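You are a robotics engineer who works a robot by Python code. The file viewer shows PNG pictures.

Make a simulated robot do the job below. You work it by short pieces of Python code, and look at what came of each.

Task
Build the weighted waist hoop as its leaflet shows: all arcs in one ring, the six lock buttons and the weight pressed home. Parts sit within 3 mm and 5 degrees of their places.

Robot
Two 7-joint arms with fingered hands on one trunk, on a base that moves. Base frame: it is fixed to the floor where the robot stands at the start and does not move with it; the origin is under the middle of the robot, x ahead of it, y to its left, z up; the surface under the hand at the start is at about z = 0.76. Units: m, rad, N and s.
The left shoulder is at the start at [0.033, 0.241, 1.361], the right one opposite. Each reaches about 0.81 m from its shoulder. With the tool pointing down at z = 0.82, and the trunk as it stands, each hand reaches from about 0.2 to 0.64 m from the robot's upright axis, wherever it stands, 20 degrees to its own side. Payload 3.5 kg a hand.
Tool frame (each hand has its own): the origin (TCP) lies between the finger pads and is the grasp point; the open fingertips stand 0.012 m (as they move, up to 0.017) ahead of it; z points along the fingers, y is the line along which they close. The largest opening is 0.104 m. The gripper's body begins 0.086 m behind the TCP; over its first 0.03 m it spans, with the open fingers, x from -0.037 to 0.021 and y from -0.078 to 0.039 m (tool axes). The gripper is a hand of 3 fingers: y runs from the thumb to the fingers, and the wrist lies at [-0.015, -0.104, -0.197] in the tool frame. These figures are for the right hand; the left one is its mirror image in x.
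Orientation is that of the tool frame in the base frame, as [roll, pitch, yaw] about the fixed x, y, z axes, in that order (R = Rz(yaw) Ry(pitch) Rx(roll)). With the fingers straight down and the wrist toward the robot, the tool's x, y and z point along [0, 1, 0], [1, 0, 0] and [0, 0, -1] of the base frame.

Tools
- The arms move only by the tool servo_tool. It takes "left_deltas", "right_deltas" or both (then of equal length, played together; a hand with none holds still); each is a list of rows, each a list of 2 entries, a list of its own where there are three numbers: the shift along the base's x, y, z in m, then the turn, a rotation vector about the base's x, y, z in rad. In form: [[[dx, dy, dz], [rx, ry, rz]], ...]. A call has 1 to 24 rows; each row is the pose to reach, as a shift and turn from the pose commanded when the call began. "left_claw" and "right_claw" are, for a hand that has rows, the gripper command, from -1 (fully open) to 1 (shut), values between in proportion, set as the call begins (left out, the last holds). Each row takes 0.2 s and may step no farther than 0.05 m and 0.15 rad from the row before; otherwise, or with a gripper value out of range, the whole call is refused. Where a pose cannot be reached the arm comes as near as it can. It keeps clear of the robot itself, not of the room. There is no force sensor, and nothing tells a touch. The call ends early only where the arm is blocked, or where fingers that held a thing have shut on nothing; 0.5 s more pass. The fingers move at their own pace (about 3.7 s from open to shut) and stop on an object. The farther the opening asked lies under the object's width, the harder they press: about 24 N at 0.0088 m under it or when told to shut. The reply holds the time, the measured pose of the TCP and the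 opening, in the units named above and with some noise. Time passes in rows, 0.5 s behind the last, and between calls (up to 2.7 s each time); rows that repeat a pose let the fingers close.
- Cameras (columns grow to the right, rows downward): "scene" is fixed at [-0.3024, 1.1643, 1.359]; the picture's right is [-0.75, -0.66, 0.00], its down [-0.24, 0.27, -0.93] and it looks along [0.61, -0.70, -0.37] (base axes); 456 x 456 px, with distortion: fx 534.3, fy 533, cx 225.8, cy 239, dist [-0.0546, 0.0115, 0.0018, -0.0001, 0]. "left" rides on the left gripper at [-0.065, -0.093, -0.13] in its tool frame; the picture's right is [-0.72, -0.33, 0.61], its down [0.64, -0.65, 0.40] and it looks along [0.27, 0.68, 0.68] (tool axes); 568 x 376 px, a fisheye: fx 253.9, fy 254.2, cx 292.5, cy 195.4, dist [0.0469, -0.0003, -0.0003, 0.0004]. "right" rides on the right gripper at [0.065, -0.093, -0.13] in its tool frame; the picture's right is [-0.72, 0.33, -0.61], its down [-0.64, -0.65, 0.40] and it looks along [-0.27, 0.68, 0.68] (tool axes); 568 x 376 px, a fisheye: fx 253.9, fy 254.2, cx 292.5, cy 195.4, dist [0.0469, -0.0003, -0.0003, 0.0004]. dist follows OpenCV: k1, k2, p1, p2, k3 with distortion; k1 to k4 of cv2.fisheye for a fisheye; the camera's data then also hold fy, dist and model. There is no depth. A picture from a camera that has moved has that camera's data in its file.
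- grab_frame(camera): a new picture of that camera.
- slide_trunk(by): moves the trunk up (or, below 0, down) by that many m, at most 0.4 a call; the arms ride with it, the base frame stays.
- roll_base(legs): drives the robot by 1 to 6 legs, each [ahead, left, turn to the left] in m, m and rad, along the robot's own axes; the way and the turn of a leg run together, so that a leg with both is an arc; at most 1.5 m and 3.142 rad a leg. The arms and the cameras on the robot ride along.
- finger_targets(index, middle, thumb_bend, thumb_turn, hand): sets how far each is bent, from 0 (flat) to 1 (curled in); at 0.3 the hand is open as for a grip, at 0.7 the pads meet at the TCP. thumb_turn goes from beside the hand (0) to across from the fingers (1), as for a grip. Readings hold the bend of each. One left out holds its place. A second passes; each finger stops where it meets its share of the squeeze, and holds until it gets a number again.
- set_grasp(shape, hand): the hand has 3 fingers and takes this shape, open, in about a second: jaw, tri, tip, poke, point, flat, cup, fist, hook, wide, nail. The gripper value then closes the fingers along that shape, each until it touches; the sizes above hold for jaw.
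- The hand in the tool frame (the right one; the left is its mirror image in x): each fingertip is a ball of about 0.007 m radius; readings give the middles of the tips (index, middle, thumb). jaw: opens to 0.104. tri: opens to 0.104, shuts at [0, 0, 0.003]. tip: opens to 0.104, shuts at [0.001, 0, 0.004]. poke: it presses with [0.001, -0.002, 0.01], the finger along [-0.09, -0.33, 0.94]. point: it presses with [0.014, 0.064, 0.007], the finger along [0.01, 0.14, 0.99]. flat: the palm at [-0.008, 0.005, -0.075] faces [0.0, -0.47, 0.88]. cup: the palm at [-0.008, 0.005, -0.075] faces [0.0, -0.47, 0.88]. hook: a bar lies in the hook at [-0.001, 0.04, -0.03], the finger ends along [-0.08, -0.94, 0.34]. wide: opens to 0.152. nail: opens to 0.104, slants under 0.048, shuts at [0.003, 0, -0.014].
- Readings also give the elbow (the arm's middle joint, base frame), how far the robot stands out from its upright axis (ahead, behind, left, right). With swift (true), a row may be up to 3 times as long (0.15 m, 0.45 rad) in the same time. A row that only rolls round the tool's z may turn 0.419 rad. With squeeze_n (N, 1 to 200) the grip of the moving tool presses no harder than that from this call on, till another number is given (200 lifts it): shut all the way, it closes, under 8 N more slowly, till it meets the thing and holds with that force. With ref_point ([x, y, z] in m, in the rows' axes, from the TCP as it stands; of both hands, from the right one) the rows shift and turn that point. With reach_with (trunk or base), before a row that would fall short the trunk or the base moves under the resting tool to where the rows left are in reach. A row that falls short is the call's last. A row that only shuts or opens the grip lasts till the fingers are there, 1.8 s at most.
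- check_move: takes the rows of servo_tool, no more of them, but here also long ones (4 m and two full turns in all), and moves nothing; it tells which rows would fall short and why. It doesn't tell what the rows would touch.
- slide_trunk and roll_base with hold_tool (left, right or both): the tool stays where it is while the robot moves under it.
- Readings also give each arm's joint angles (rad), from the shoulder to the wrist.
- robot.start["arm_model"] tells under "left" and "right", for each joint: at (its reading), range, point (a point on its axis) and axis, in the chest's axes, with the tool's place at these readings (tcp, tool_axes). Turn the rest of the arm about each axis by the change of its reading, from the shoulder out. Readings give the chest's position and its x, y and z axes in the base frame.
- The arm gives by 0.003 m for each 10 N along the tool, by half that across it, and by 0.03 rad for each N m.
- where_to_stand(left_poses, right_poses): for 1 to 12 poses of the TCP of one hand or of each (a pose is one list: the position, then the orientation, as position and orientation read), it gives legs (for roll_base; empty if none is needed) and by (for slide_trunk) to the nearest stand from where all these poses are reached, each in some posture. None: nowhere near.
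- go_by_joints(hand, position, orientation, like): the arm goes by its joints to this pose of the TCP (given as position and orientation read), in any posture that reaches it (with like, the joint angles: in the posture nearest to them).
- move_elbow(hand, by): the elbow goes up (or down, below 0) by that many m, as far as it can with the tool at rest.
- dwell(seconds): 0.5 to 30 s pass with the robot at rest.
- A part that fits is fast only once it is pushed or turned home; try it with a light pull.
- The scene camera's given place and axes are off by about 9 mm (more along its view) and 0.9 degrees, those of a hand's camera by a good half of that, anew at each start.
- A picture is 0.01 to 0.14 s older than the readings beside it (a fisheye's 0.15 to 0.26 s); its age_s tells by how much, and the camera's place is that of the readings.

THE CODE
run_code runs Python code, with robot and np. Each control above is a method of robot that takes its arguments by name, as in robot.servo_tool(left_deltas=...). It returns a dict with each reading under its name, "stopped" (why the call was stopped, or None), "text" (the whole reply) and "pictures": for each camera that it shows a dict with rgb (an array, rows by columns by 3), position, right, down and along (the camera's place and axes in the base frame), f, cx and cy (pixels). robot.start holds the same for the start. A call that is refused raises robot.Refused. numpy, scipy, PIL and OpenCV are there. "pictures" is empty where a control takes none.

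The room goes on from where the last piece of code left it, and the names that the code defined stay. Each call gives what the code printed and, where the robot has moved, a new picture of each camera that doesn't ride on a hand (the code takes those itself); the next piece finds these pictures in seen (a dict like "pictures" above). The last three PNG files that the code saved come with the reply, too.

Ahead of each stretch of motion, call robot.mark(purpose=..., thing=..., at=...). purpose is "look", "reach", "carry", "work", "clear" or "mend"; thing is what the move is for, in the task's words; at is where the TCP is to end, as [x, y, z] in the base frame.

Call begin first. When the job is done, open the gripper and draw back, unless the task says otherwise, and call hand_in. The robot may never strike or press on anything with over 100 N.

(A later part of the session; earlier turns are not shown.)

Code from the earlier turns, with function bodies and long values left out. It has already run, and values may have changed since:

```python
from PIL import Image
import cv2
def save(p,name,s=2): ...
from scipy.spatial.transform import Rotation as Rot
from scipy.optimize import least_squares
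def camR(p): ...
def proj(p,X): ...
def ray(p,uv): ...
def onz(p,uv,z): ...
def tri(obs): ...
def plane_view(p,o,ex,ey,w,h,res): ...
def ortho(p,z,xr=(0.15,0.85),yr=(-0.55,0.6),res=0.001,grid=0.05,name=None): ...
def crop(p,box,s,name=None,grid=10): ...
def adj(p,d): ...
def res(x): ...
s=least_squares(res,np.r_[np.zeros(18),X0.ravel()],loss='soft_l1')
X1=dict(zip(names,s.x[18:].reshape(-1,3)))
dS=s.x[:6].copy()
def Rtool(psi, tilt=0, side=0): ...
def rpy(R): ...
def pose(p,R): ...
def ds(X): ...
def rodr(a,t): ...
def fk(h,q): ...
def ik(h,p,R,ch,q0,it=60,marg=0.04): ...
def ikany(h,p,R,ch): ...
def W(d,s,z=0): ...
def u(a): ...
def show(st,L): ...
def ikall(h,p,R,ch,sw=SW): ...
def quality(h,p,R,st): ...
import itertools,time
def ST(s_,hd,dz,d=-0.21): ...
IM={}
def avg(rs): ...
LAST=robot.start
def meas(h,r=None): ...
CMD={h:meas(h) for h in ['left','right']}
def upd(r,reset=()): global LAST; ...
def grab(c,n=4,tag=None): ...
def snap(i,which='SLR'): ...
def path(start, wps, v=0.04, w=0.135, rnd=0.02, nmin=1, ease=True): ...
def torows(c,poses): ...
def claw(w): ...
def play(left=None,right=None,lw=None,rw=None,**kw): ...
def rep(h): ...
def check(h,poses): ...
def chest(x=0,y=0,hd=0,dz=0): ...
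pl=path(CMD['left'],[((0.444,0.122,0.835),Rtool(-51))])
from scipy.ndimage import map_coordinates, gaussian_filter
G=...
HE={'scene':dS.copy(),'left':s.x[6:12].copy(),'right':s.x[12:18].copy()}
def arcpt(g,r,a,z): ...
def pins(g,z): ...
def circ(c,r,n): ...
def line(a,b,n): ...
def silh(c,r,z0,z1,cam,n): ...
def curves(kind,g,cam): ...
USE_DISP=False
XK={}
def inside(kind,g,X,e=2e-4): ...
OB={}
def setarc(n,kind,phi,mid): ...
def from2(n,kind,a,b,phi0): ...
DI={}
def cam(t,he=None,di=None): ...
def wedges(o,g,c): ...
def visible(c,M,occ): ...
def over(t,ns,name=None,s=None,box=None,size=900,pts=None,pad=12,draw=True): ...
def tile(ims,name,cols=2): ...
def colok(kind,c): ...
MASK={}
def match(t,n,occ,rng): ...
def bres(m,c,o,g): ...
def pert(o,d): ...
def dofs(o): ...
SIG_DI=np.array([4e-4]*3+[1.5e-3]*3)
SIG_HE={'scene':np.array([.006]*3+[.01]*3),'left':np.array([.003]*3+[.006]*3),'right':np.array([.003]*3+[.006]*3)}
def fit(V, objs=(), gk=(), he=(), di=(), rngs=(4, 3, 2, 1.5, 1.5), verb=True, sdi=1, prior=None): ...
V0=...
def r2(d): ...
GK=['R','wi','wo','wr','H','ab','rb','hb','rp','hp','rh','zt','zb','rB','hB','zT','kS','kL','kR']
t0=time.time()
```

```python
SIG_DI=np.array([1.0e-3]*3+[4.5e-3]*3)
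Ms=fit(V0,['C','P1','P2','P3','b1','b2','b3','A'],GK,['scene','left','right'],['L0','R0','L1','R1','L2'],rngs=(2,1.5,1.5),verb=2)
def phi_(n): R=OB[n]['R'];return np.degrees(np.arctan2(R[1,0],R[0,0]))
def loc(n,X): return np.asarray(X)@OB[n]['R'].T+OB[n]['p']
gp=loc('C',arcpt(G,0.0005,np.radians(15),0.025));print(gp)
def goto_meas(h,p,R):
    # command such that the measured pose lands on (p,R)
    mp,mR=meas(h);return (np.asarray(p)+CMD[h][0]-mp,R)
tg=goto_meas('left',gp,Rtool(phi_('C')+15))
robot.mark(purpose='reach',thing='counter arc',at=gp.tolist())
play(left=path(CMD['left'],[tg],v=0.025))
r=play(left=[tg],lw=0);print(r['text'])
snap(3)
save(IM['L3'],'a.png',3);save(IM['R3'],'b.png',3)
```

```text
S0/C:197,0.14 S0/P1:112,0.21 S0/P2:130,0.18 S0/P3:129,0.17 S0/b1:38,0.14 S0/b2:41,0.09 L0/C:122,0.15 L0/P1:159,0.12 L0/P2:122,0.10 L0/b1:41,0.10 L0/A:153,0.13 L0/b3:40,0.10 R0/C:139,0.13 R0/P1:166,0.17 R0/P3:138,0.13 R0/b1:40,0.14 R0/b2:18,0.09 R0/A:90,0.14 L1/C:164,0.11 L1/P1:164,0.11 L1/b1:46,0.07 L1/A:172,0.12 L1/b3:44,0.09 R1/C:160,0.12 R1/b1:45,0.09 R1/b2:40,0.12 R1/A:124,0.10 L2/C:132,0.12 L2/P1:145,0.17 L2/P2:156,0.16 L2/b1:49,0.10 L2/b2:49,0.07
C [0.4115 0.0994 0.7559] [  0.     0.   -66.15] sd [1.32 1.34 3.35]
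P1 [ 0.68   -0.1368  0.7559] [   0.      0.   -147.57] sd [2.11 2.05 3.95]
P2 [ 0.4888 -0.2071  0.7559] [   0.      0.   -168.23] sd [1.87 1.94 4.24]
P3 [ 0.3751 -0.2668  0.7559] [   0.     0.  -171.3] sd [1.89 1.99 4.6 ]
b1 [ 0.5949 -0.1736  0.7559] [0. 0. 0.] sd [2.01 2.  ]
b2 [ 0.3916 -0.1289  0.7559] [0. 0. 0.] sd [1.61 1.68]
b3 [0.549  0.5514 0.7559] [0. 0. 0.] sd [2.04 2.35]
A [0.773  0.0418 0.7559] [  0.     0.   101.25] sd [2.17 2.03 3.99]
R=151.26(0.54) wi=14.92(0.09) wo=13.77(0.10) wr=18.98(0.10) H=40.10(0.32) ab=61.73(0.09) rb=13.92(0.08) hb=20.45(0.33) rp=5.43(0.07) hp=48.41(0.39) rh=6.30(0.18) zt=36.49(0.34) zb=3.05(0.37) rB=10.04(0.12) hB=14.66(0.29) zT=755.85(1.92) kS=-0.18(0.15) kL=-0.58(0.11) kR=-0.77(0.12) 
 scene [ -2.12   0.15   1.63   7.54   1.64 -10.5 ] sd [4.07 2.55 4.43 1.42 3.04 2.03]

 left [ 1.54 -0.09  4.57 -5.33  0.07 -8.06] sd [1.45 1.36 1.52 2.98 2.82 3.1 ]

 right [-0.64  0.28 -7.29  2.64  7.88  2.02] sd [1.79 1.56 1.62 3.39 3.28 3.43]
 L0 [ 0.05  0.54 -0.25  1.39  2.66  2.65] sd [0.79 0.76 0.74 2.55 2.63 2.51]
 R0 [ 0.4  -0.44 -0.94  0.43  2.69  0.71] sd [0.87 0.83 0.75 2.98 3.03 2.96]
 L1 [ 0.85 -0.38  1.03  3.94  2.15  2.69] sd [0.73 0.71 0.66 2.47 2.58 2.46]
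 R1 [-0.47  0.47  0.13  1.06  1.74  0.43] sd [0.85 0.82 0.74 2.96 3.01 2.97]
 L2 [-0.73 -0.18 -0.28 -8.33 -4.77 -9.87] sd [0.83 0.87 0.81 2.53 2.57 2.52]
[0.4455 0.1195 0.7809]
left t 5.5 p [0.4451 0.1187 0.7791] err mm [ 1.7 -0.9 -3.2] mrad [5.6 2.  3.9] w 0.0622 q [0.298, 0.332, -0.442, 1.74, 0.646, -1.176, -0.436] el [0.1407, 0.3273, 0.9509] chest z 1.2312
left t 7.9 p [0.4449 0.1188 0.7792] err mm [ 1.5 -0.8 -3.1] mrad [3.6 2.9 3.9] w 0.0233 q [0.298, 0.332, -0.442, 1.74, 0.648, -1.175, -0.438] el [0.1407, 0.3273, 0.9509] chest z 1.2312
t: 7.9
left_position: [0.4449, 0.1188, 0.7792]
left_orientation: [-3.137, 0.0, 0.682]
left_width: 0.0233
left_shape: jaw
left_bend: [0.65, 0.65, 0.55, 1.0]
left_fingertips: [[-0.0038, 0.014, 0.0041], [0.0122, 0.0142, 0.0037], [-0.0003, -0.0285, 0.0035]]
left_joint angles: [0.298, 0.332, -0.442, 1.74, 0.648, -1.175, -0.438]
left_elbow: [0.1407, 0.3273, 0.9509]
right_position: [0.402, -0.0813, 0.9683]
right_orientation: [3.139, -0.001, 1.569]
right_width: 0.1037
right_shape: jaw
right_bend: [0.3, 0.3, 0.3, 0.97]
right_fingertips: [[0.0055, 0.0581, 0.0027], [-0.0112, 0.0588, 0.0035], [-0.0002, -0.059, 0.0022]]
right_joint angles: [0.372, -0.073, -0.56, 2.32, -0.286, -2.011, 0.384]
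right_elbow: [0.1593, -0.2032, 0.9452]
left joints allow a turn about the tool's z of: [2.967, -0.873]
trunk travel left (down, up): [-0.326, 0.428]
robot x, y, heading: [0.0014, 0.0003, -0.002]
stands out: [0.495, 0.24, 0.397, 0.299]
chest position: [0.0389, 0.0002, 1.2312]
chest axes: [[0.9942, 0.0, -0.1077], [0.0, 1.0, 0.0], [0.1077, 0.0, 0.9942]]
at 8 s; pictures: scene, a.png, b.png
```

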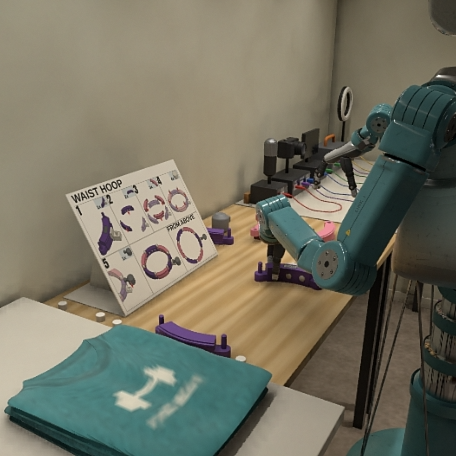

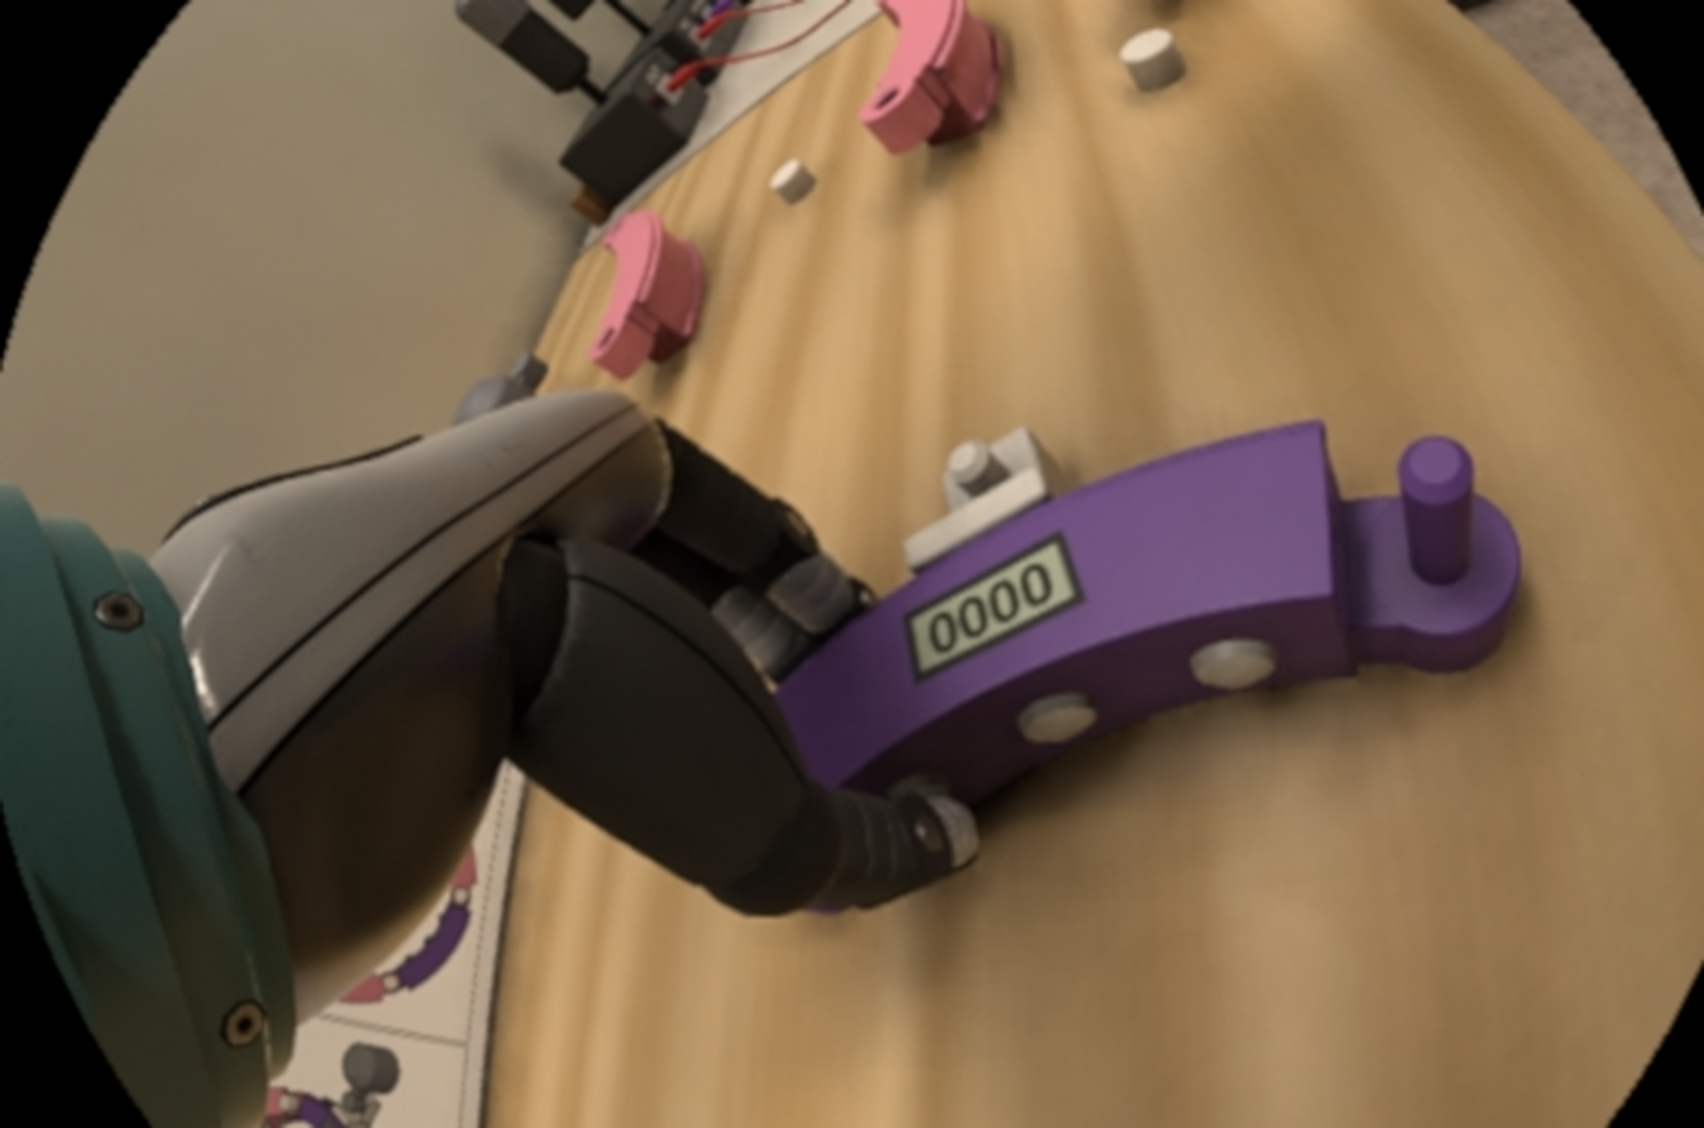

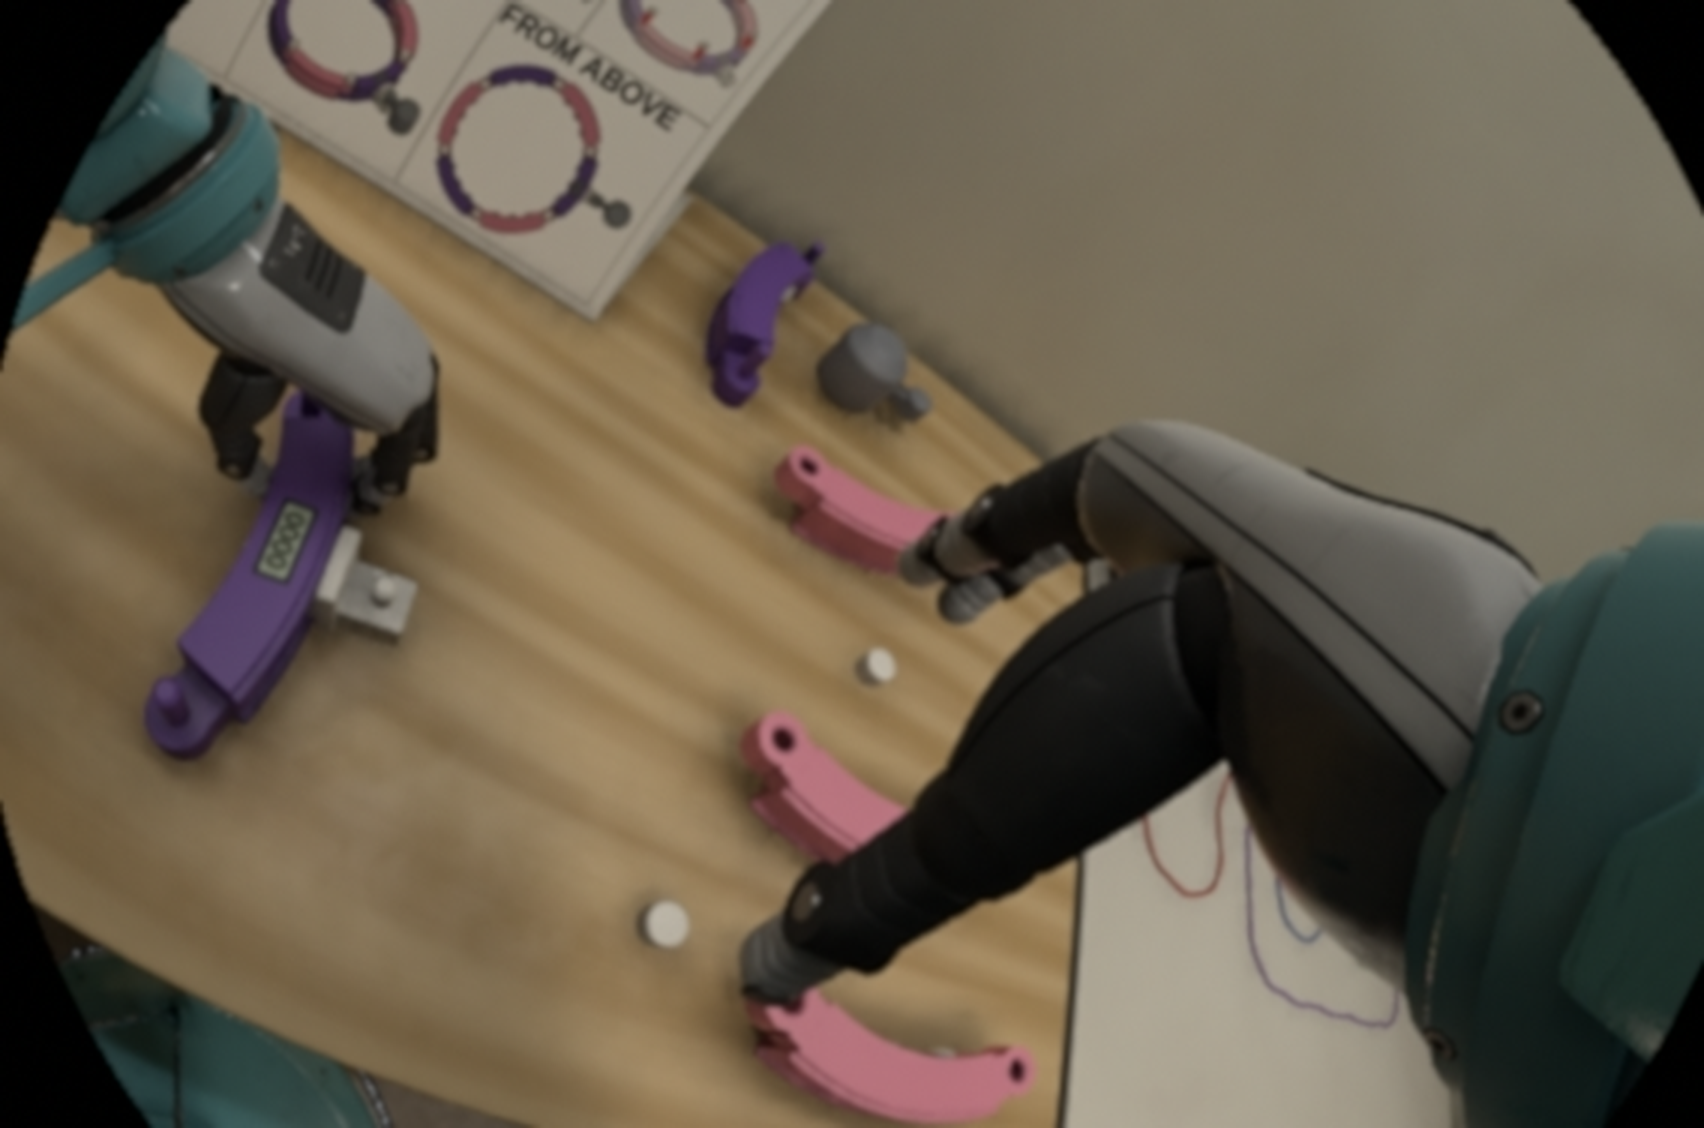

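```python
def clone(a,b,**k): OB[b]=dict(OB[a],**k)
clone('C','C3',flat=False)
V3={'L3':['C3','P1','P2','b1','b2'],'R3':['C3','b1','b2','A']}
Ms=fit(V3,['C3'],di=['L3','R3'],rngs=(6,5,4,3,2,1.5),verb=2)
def tool(t,h=None):
    # tool pose as seen through the corrected camera
    p=IM[t];h=p['name'];mp,mR=meas(h,p['st']);c0=cam(t,di=np.zeros(6));c1=cam(t)
    D=camR(c1).T@camR(c0);return c1['position']+D@(mp-c0['position']),D@mR
def inhand(n,t):
    p,R=tool(t);return R.T@(OB[n]['p']-p),R.T@OB[n]['R']
p,R=tool('L3');print(p,R.T@(loc('C3',arcpt(G,0,np.radians(15),0.02))-p))
tips=np.array(LAST['left_fingertips'])@R.T+p
over('L3',['C3'],'a.png',size=1400,pts=np.vstack([proj(cam('L3'),circ(t_,0.007,24)) for t_ in tips]));over('R3',['C3'],'b.png',size=1200,box=[40,100,150,260],pts=np.vstack([proj(cam('R3'),circ(t_,0.007,24)) for t_ in tips]));
over('S3',['C3'],'c.png',size=1200,box=[245,220,330,295],pts=np.vstack([proj(cam('S3'),circ(t_,0.007,24)) for t_ in tips]));
```

```text
L3/C3:106,0.12 L3/P1:137,0.22 L3/P2:95,0.21 L3/b1:49,0.08 L3/b2:51,0.12 R3/C3:142,0.15 R3/b1:45,0.08 R3/b2:40,0.27 R3/A:123,0.16
C3 [0.4109 0.0994 0.7567] [ -0.06  -0.25 -66.2 ] sd [0.26 0.29 0.42 2.81 2.17 1.52]
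 L3 [ 0.21  1.1   0.91 -1.22  2.3   6.12] sd [0.42 0.48 0.35 1.5  0.97 1.11]
 R3 [-0.19 -0.3   0.49  0.28  1.87  0.82] sd [0.67 0.7  0.4  1.42 1.55 1.12]
[0.4453 0.1196 0.7778] [-0.0002 -0.0007  0.0012]
at 8 s; pictures: a.png, b.png, c.png
```

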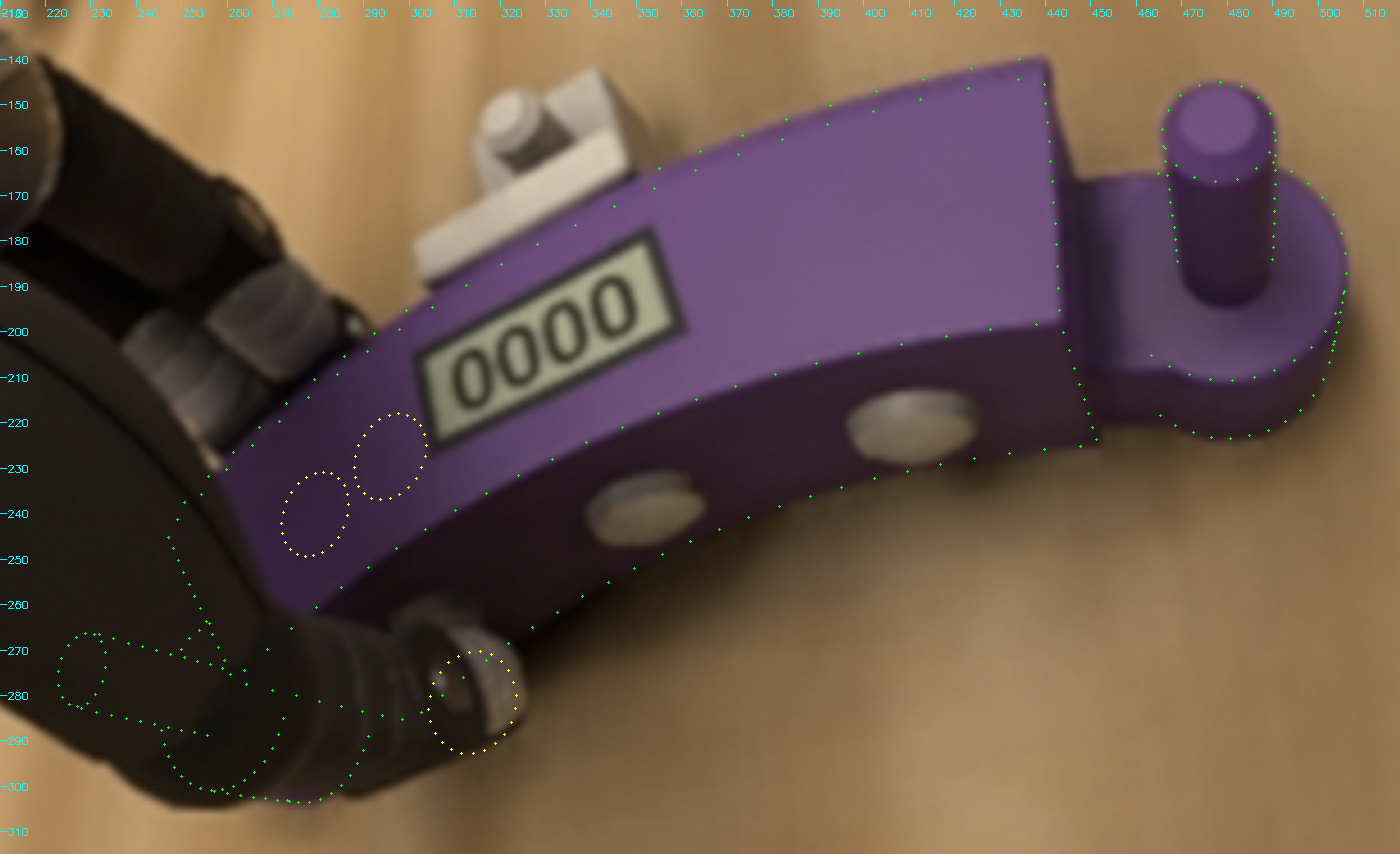

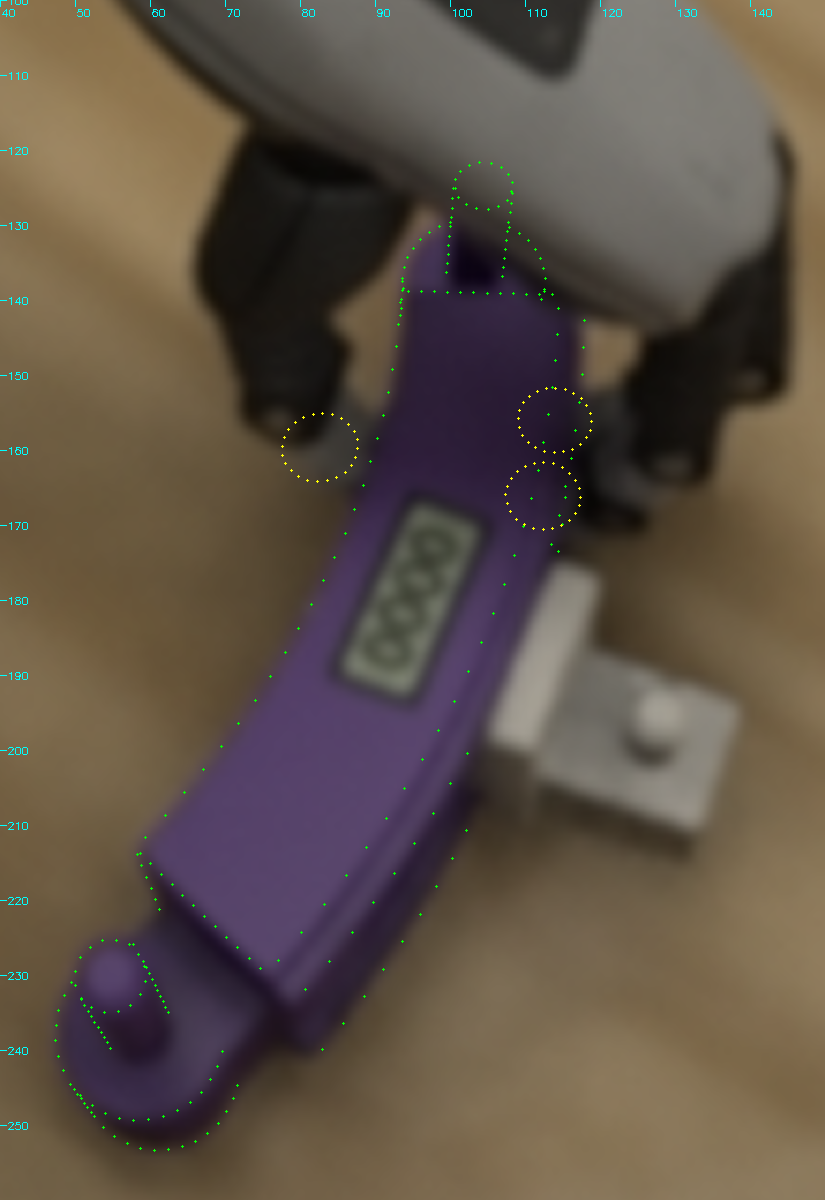

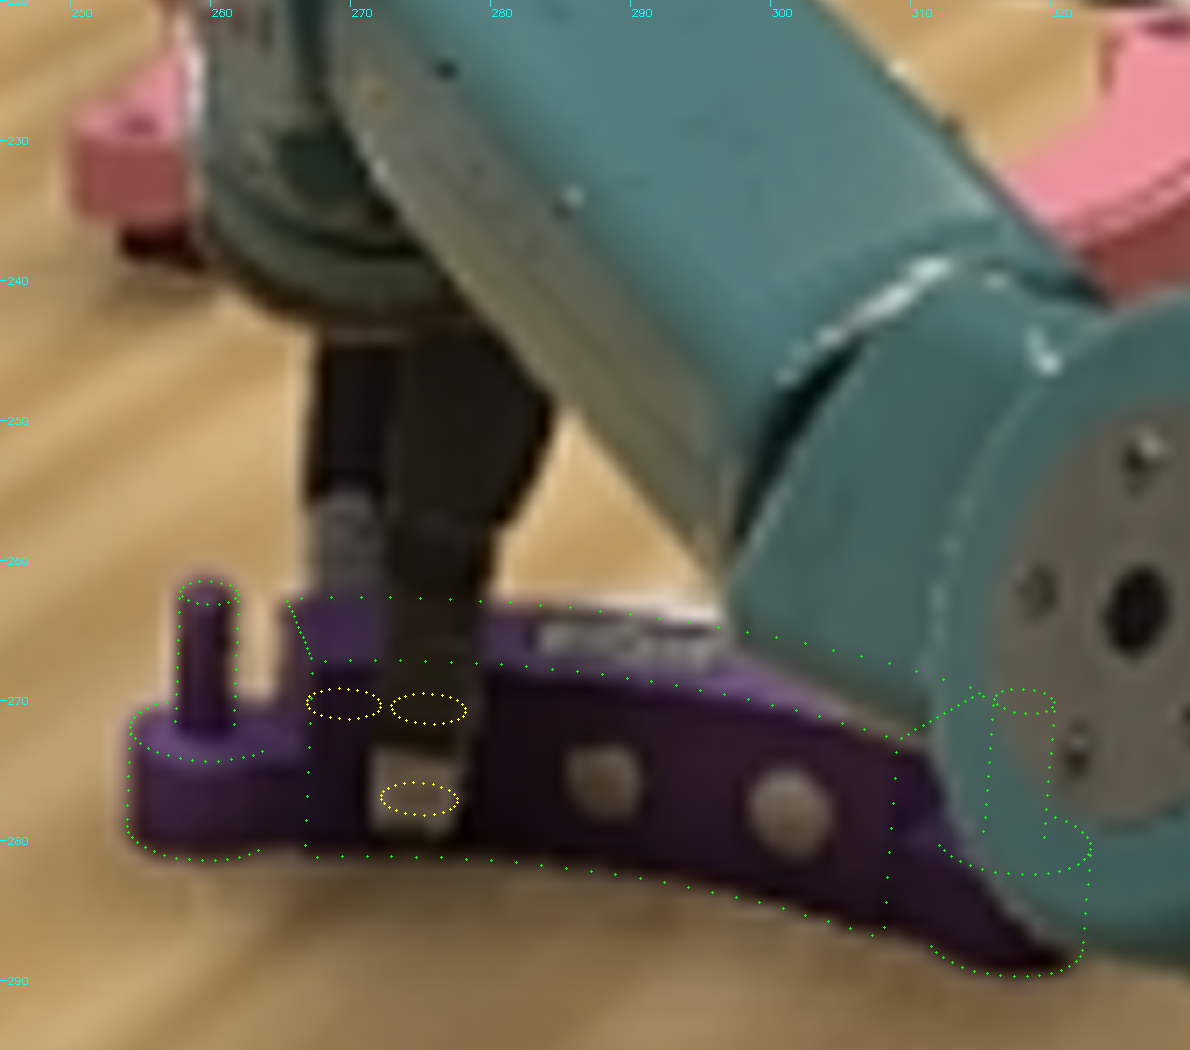

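```python
RC=W(0.199,0.125,G['zT']);PHC=-93.
def slot(k): return RC+G['R']*u(PHC+k),Rot.from_euler('z',PHC+k,degrees=True).as_matrix()
def carry_target(h,o,p,R,tp=None):
    # commanded pose that brings object o (as now measured) to (p,R); tp: true TCP now
    D=R@o['R'].T;tp=meas(h)[0] if tp is None else tp
    return (CMD[h][0]+(p+D@(tp-o['p'])-tp),D@CMD[h][1])
tgC=carry_target('left',OB['C'],*slot(0));print(tgC[0])
up=lambda t,dz:(t[0]+np.array([0,0,dz]),t[1])
robot.mark(purpose='carry',thing='counter arc',at=tgC[0].tolist())
play(left=[up(CMD['left'],0.005)])
snap(4,'LR');clone('C3','C4');OB['C4']['p']=OB['C4']['p']+[0,0,0.003]
Ms=fit({'L4':['C4','P1','P2','b1','b2'],'R4':['C4','b1','b2','A']},['C4'],di=['L4','R4'],rngs=(6,5,4,3,2,1.5),verb=2)
over('L4',['C4'],'a.png',size=1200)
def bright(im,g=0.5): return (255*(im/255.)**g).astype(np.uint8)
Image.fromarray(bright(crop(IM['R4'],[60,110,150,200],10))).save('b.png');print(LAST['left_fingertips'])
```

```text
[0.4399 0.0651 0.7823]
left t 8.6 p [0.4437 0.1196 0.7855] err mm [ 0.3 -0.  -1.8] mrad [5.6 2.  5.9] w 0.0223 q [0.3, 0.335, -0.44, 1.758, 0.646, -1.192, -0.426] el [0.1392, 0.3282, 0.9492] chest z 1.2312
L4/C4:32,0.35 L4/P1:136,0.23 L4/P2:99,0.18 L4/b1:50,0.22 L4/b2:51,0.12 R4/C4:89,0.51 R4/b1:45,0.05 R4/b2:40,0.23 R4/A:122,0.16
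C4 [0.4132 0.1032 0.7557] [  1.52   2.04 -65.8 ] sd [0.31 0.33 0.5  5.86 3.89 1.94]
 L4 [-0.85  2.4   1.35 -0.25  4.21  7.86] sd [0.45 0.54 0.35 1.6  1.05 1.13]
 R4 [-0.46  0.45  0.99  1.78  2.42  0.67] sd [0.71 0.73 0.43 1.49 1.63 1.14]
[[-0.0027, 0.0139, 0.0037], [0.0122, 0.0142, 0.0037], [-0.0003, -0.0285, 0.0035]]
at 9 s; pictures: scene, a.png, b.png
```

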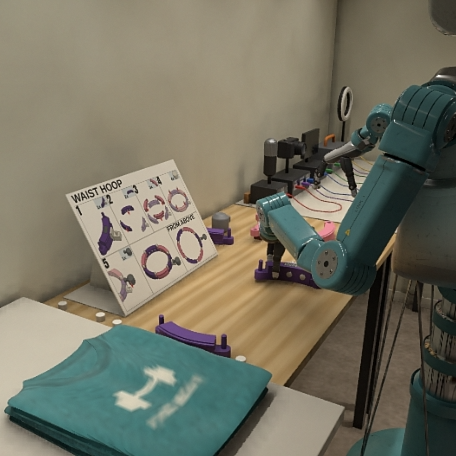

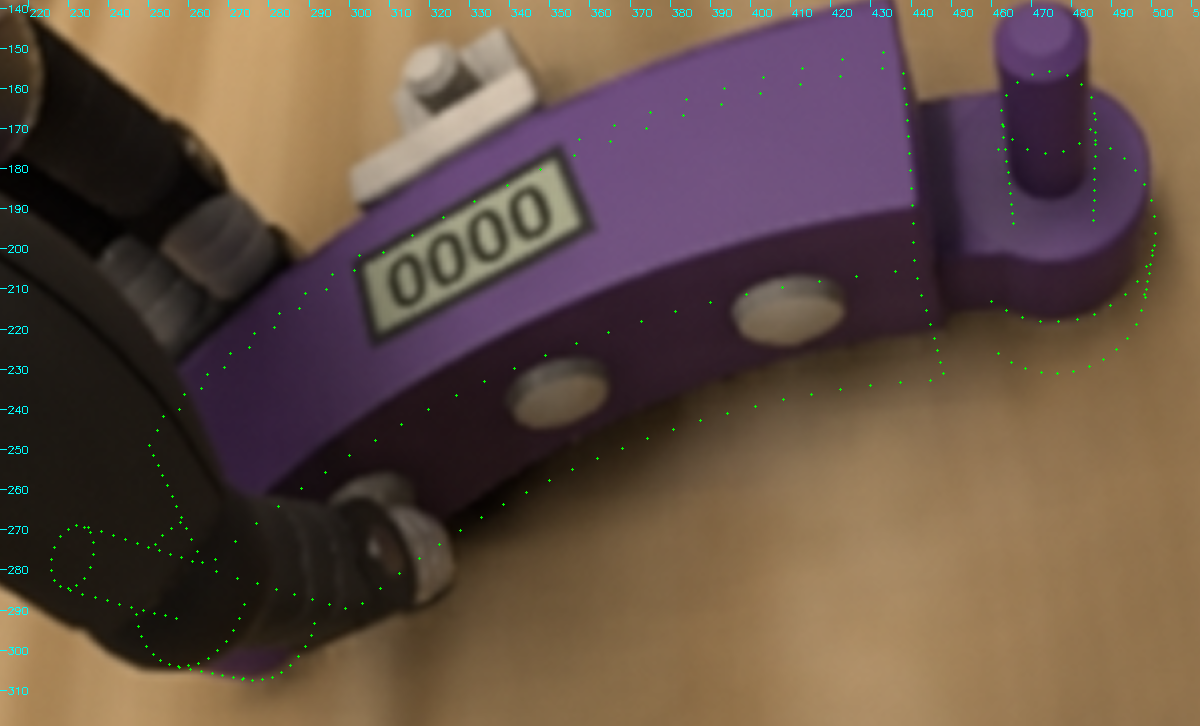

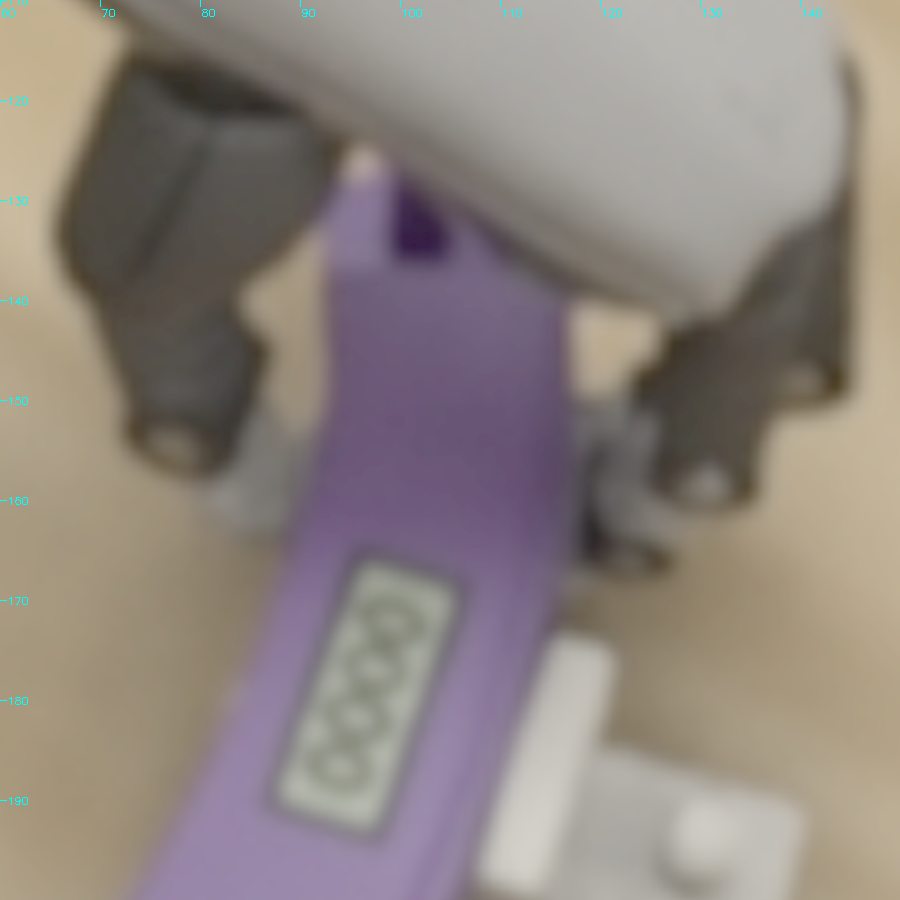

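```python
def follow(n0,t0,n1,t1):
    a,B=inhand(n0,t0);p,R=tool(t1);OB[n1]=dict(OB[n0],p=p+R@a,R=R@B,flat=False)
def score(Ms): return sum((m['w']*np.exp(-(m['r']/0.5)**2)).sum() for m in Ms)
def rfit(V,n,tries=10,sp=0.003,sr=0.04,di=(),verb=True):
    o0=dict(OB[n]);best=None;rg=np.random.default_rng(0);Vn={t:[n] for t in V if n in V[t]}
    for k in range(tries):
        d=np.zeros(6);d[dofs(o0)]=(rg.normal(size=6)*([sp]*3+[sr]*3))[dofs(o0)]*(k>0);OB[n]=pert(o0,d)
        try: sc=score(fit(Vn,[n],rngs=(7,5,3,2),verb=False))
        except Exception as e: continue
        if best is None or sc>best[0]:best=(sc,dict(OB[n]))
    OB[n]=best[1];return fit(V,[n],di=di,rngs=(2,1.5,1.5),verb=verb)
follow('C3','L3','C4','L4')
Ms=rfit({'L4':['C4','P1','P2','b1','b2'],'R4':['C4','b1','b2','A']},'C4',di=['L4','R4'])
o=dict(OB['C4']);o['R']=Rot.from_euler('z',phi_('C4'),degrees=True).as_matrix();o['p']=np.r_[o['p'][:2],G['zT']+0.005]
tgC=carry_target('left',o,*slot(0));print(tgC[0])
if abs(phi_('C4')+66)<5:
    play(left=path(CMD['left'],[up(tgC,0.006),tgC+(0.006,)],v=0.02,w=0.1))
    snap(5);follow('C4','L4','C5','L5')
    save(IM['L5'],'a.png',2);save(IM['R5'],'b.png',2)
```

```text
L4/C4:55,0.31 L4/P1:136,0.24 L4/P2:100,0.17 L4/b1:50,0.22 L4/b2:51,0.12 R4/C4:52,0.97 R4/b1:45,0.08 R4/b2:40,0.18 R4/A:121,0.15
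C4 [0.4086 0.1031 0.7671] [  5.87   2.41 -62.13] sd [0.38 0.41 0.54 4.66 6.13 4.16]
[0.4411 0.0583 0.7823]
left t 10.7 p [0.4429 0.0581 0.7812] err mm [ 1.8 -0.2 -1.1] mrad [ 1.9 -1.8 -2.4] w 0.0214 q [0.531, 0.267, -0.623, 1.489, 0.948, -1.274, -0.906] el [0.1988, 0.305, 0.97] chest z 1.2312
at 11 s; pictures: scene, a.png, b.png
```

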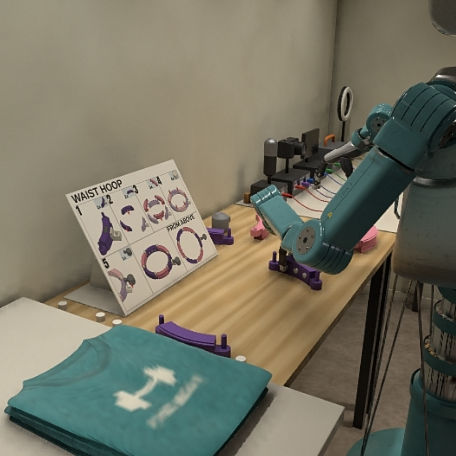

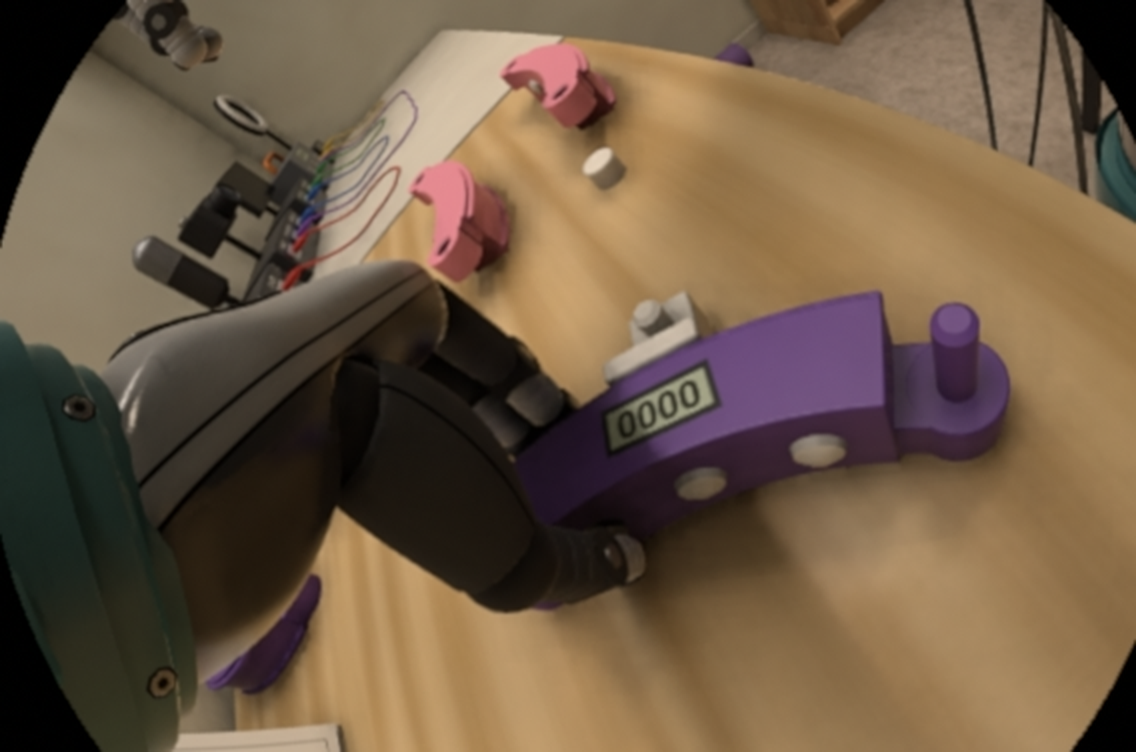

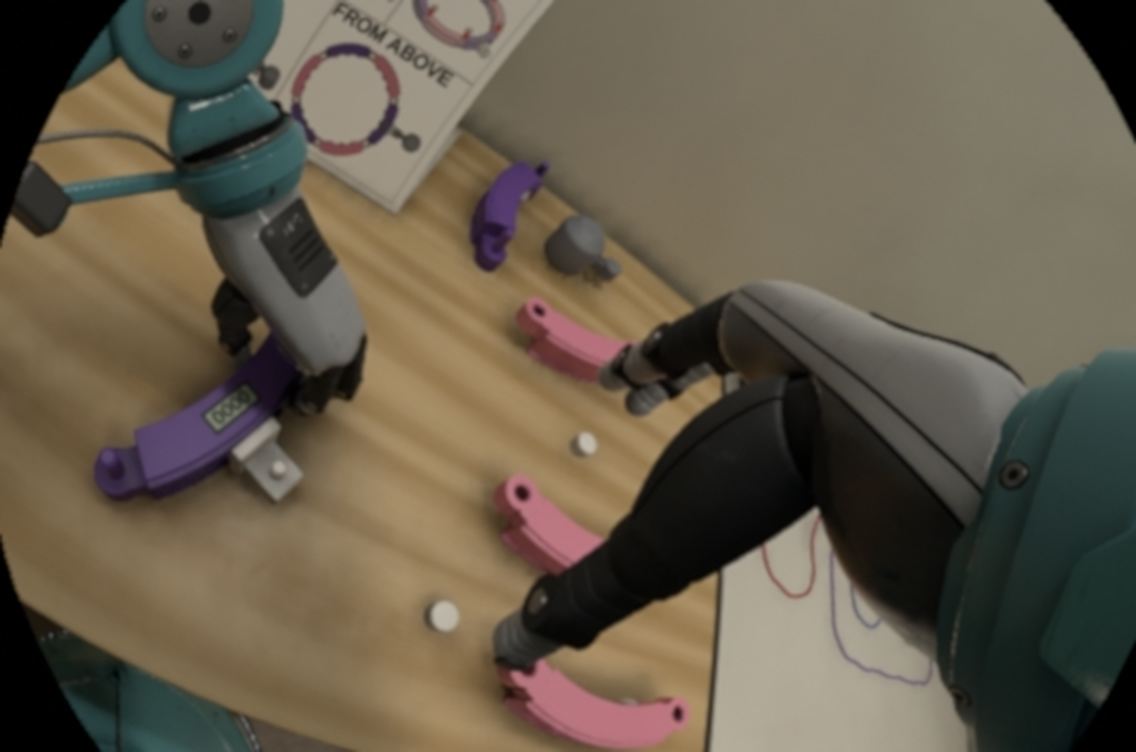

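```python
def tensor(t,sg):
    key='T%g'%sg
    if key not in IM[t]:
        f=np.sqrt(IM[t]['f32']+4)*16
        gx=np.stack([gaussian_filter(f[...,k],0.8,order=(0,1)) for k in range(3)],-1);gy=np.stack([gaussian_filter(f[...,k],0.8,order=(1,0)) for k in range(3)],-1)
        S=np.stack([(gx*gx).sum(-1),(gx*gy).sum(-1),(gy*gy).sum(-1)],-1);m=S[...,0]+S[...,2];S=S/(m+80)[...,None]
        IM[t][key]=gaussian_filter(S,(sg,sg,0)).astype(np.float32)
    return IM[t][key]
def coarse(ts,n,sp=0.004,sr=0.05,occ=(),seed=0,N=500):
    rg=np.random.default_rng(seed);o=OB[n];D=[]
    for t in ts:
        c=cam(t);a,b,_=wedges(o,G,c);v=visible(c,(a+b)/2,[o]+[OB[k] for k in occ]);D.append((t,c,a[v]-o['p'],b[v]-o['p']))
    df=dofs(o);mu=np.zeros(len(df));sg0=np.array(list(np.broadcast_to(sp,3))+list(np.broadcast_to(sr,3)))[df];Cv=np.diag(sg0**2)
    for blur in (3,3,2,2,2,1,1,1,1,0.5,0.5):
        X=rg.multivariate_normal(mu,Cv,N);X[0]=mu;d=np.zeros((N,6));d[:,df]=X;Rm=Rot.from_rotvec(d[:,3:]).as_matrix();sc=np.zeros(N)
        for t,c,a,b in D:
            A=proj(c,np.einsum('nij,kj->nki',Rm,a)+o['p']+d[:,None,:3]);B=proj(c,np.einsum('nij,kj->nki',Rm,b)+o['p']+d[:,None,:3])
            U=((A+B)/2).astype(np.float32);T=B-A;l=np.linalg.norm(T,axis=-1);T/=np.maximum(l,1e-9)[...,None]
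            S=cv2.remap(tensor(t,blur),U[...,0],U[...,1],cv2.INTER_LINEAR)
            nn=S[...,0]*T[...,1]**2-2*S[...,1]*T[...,0]*T[...,1]+S[...,2]*T[...,0]**2
            sc+=((1.5*nn-0.5*(S[...,0]+S[...,2]))*np.minimum(l[0],4)).sum(1)
        e=X[np.argsort(-sc)[:N//10]];Cv=0.8*np.cov(e.T)+0.2*Cv+0.3*np.outer(e.mean(0)-mu,e.mean(0)-mu);mu=e.mean(0)
    d=np.zeros(6);d[df]=e[0];OB[n]=pert(o,d)
def rfit(V,n,tries=2,sp=0.004,sr=0.05,di=(),verb=True):
    o0=dict(OB[n]);best=None;Vn={t:[n] for t in V if n in V[t]}
    for k in range(tries):
        OB[n]=dict(o0);coarse(list(Vn),n,sp,sr,seed=k);sc=score(fit(Vn,[n],rngs=(3,2,1.5),verb=False))
        if best is None or sc>best[0]:best=(sc,dict(OB[n]))
    OB[n]=best[1];return fit(V,[n],di=di,rngs=(2,1.5,1.5),verb=verb)
def locate(t,ns,verb=2,sdi=1): return fit({t:ns},di=[t],rngs=(5,4,3,2,1.5),verb=verb,sdi=sdi)
t0=time.time()
follow('C3','L3','C4','L4');rfit({'L4':['C4','P1','P2','b1','b2'],'R4':['C4','b1','b2','A']},'C4',di=['L4','R4'])
locate('L5',['P2','P3','b2']);locate('R5',['b1','b2','A'])
follow('C3','L3','C5','L5');rfit({'L5':['C5','P3','P2','b2'],'R5':['C5','b1','b2','A']},'C5',di=['L5','R5'],verb=2);print(time.time()-t0)
tile([over('L5',['C5']),over('R5',['C5'])],'a.png')
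```

```text
L4/C4:117,0.18 L4/P1:137,0.23 L4/P2:98,0.19 L4/b1:49,0.16 L4/b2:51,0.13 R4/C4:136,0.17 R4/b1:45,0.07 R4/b2:40,0.23 R4/A:123,0.18
C4 [0.4129 0.0987 0.7606] [  2.4    1.35 -62.94] sd [0.26 0.28 0.43 2.57 2.27 1.41]
L5/P2:152,0.20 L5/P3:138,0.16 L5/b2:51,0.13
 L5 [-0.81  1.85 -1.08 -4.68 -1.72  0.48] sd [0.55 0.44 0.53 1.38 1.75 1.22]
R5/b1:45,0.07 R5/b2:40,0.14 R5/A:128,0.15
 R5 [-0.12 -0.63  0.95 -0.14  1.93  1.12] sd [0.78 0.81 0.49 1.63 1.78 1.19]
L5/C5:113,0.17 L5/P3:138,0.17 L5/P2:154,0.22 L5/b2:51,0.08 R5/C5:106,0.22 R5/b1:45,0.08 R5/b2:40,0.21 R5/A:126,0.17
C5 [0.4076 0.0603 0.7584] [  1.4    1.15 -97.82] sd [0.27 0.28 0.37 2.47 2.59 1.51]
 L5 [-1.5   2.24 -0.15 -2.7  -0.32  1.29] sd [0.43 0.37 0.35 1.17 1.48 1.13]
 R5 [-0.14 -0.46  0.37  0.11  2.11  1.03] sd [0.71 0.67 0.42 1.37 1.63 1.14]
6.428391218185425
at 11 s; pictures: a.png
```

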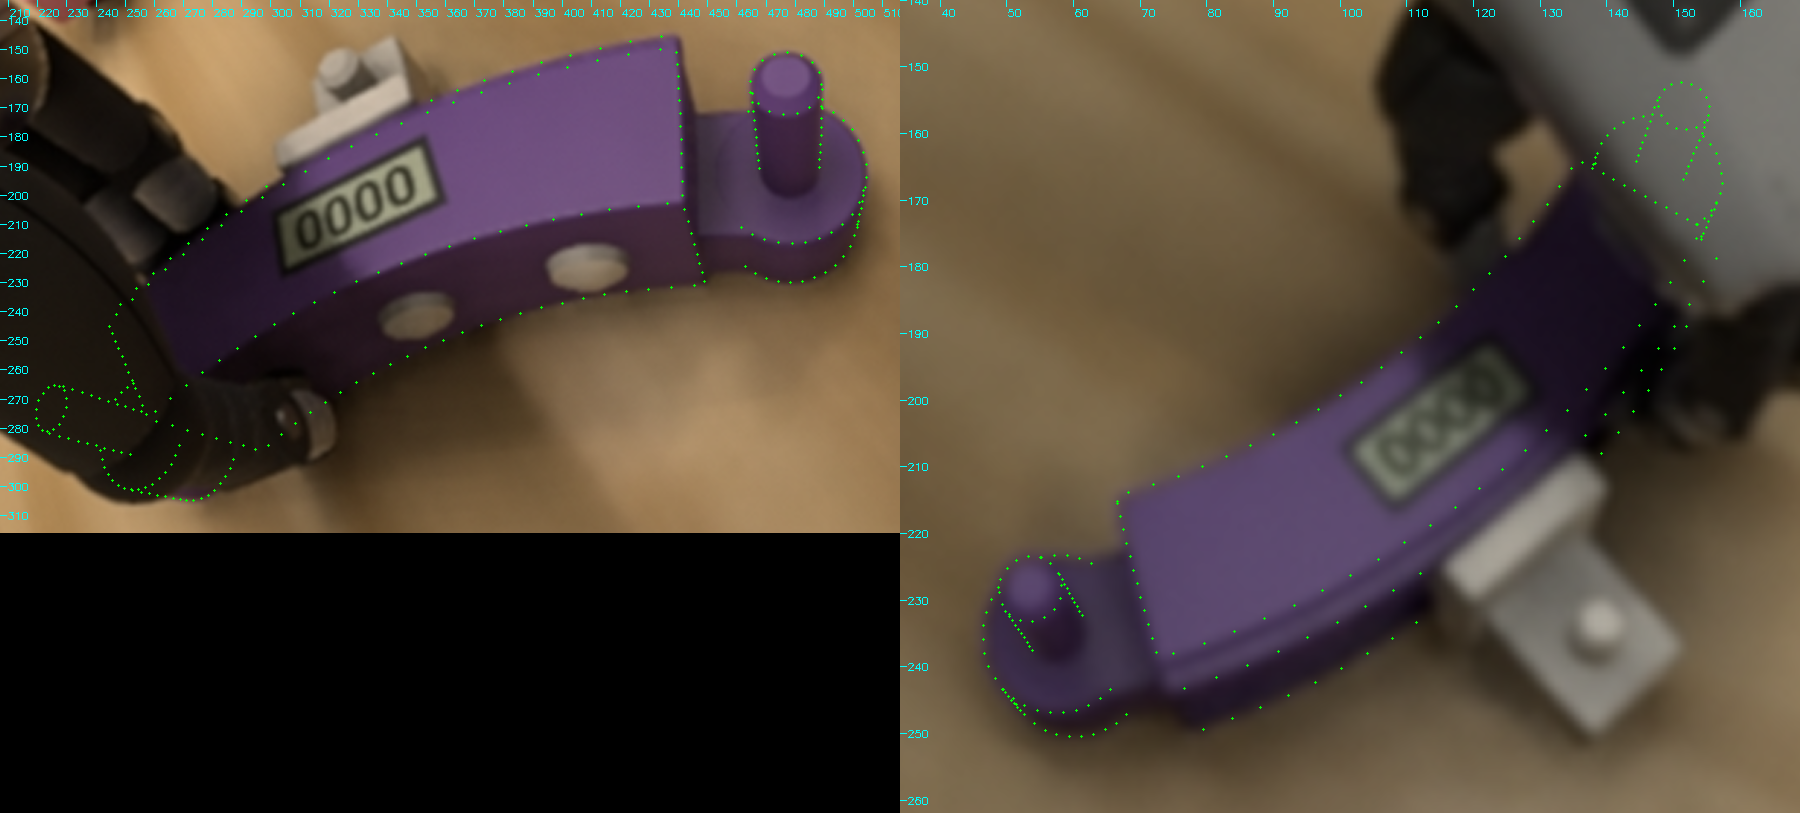

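```python
o=dict(OB['C5']);o['R']=Rot.from_euler('z',phi_('C5')-1,degrees=True).as_matrix()
tg=up(carry_target('left',o,*slot(0)),-0.0005)
play(left=path(CMD['left'],[tg],w=0.08))
robot.mark(purpose='clear',thing='counter arc',at=(tg[0]+[0,0,0.07]).tolist())
r=play(left=[tg],lw=0.058);print(r['left_fingertips'])
snap(6,'LR')
play(left=path(CMD['left'],[up(tg,0.07)],v=0.035))
snap(7)
OB['C0']=dict(OB['C'])
for t in V0: V0[t]=['C0' if n=='C' else n for n in V0[t]]
OB['C']=dict(OB['C'],p=slot(0)[0],R=slot(0)[1])
locate('L6',['P2','P3','b2']);locate('L7',['P2','P3','b2']);locate('R7',['b1','b2','A'])
rfit({'L6':['C','P3','P2','b2'],'L7':['C','P3','P2','b2'],'R7':['C','b1','b2','A']},'C',di=['L6','L7','R7'],verb=2)
tile([over('L7',['C']),over('R7',['C'])],'a.png');save(IM['L7'],'b.png')
```

```text
left t 11.8 p [0.4372 0.0629 0.7801] err mm [ 0.9 -0.7  0.9] mrad [ 1.8 -0.6  0.1] w 0.0216 q [0.476, 0.284, -0.6, 1.559, 0.888, -1.241, -0.799] el [0.185, 0.3103, 0.9634] chest z 1.2313
left t 13.4 p [0.438  0.0639 0.7767] err mm [ 1.7  0.3 -2.5] mrad [ 1.8 -0.6  0.1] w 0.0585 q [0.473, 0.286, -0.6, 1.557, 0.888, -1.237, -0.803] el [0.1828, 0.3072, 0.9627] chest z 1.2312
[[-0.0051, 0.0362, 0.0043], [0.0114, 0.0362, 0.0046], [0.0, -0.0374, 0.0028]]
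left t 14.6 p [0.4379 0.0622 0.8465] err mm [ 1.6 -1.4 -2.7] mrad [ 1.8 -0.6  0.1] w 0.0585 q [0.527, 0.3, -0.562, 1.738, 0.897, -1.414, -0.66] el [0.2021, 0.3156, 0.968] chest z 1.2315
L6/P2:141,0.29 L6/P3:137,0.24 L6/b2:51,0.17
 L6 [-1.25  2.71 -0.56 -3.68  0.29  4.36] sd [0.58 0.44 0.56 1.46 1.8  1.29]
L7/P2:153,0.16 L7/P3:152,0.17 L7/b2:48,0.18
 L7 [ 0.07  2.38  0.34 -4.23 -0.96  6.36] sd [0.64 0.53 0.56 1.54 1.82 1.32]
R7/b1:45,0.07 R7/b2:40,0.11 R7/A:125,0.16
 R7 [-0.11 -0.59  0.83 -0.07  1.69  1.31] sd [0.78 0.81 0.49 1.63 1.78 1.2 ]
L6/C:106,0.15 L6/P3:135,0.21 L6/P2:139,0.29 L6/b2:51,0.15 L7/C:123,0.14 L7/P3:154,0.16 L7/P2:151,0.17 L7/b2:49,0.10 R7/C:159,0.16 R7/b1:45,0.08 R7/b2:40,0.28 R7/A:125,0.19
C [0.4018 0.0618 0.7559] [  0.     0.   -92.01] sd [0.21 0.18 0.98]
 L6 [-1.32  3.49  0.89  0.05 -0.29  4.73] sd [0.28 0.26 0.22 0.82 1.02 0.92]
 L7 [ 0.73  3.25  2.53 -0.05 -2.92  6.38] sd [0.43 0.33 0.26 0.92 1.37 1.01]
 R7 [-0.68  0.34  0.17  1.37  3.08  0.68] sd [0.61 0.54 0.36 1.12 1.46 1.08]
at 15 s; pictures: scene, a.png, b.png
```

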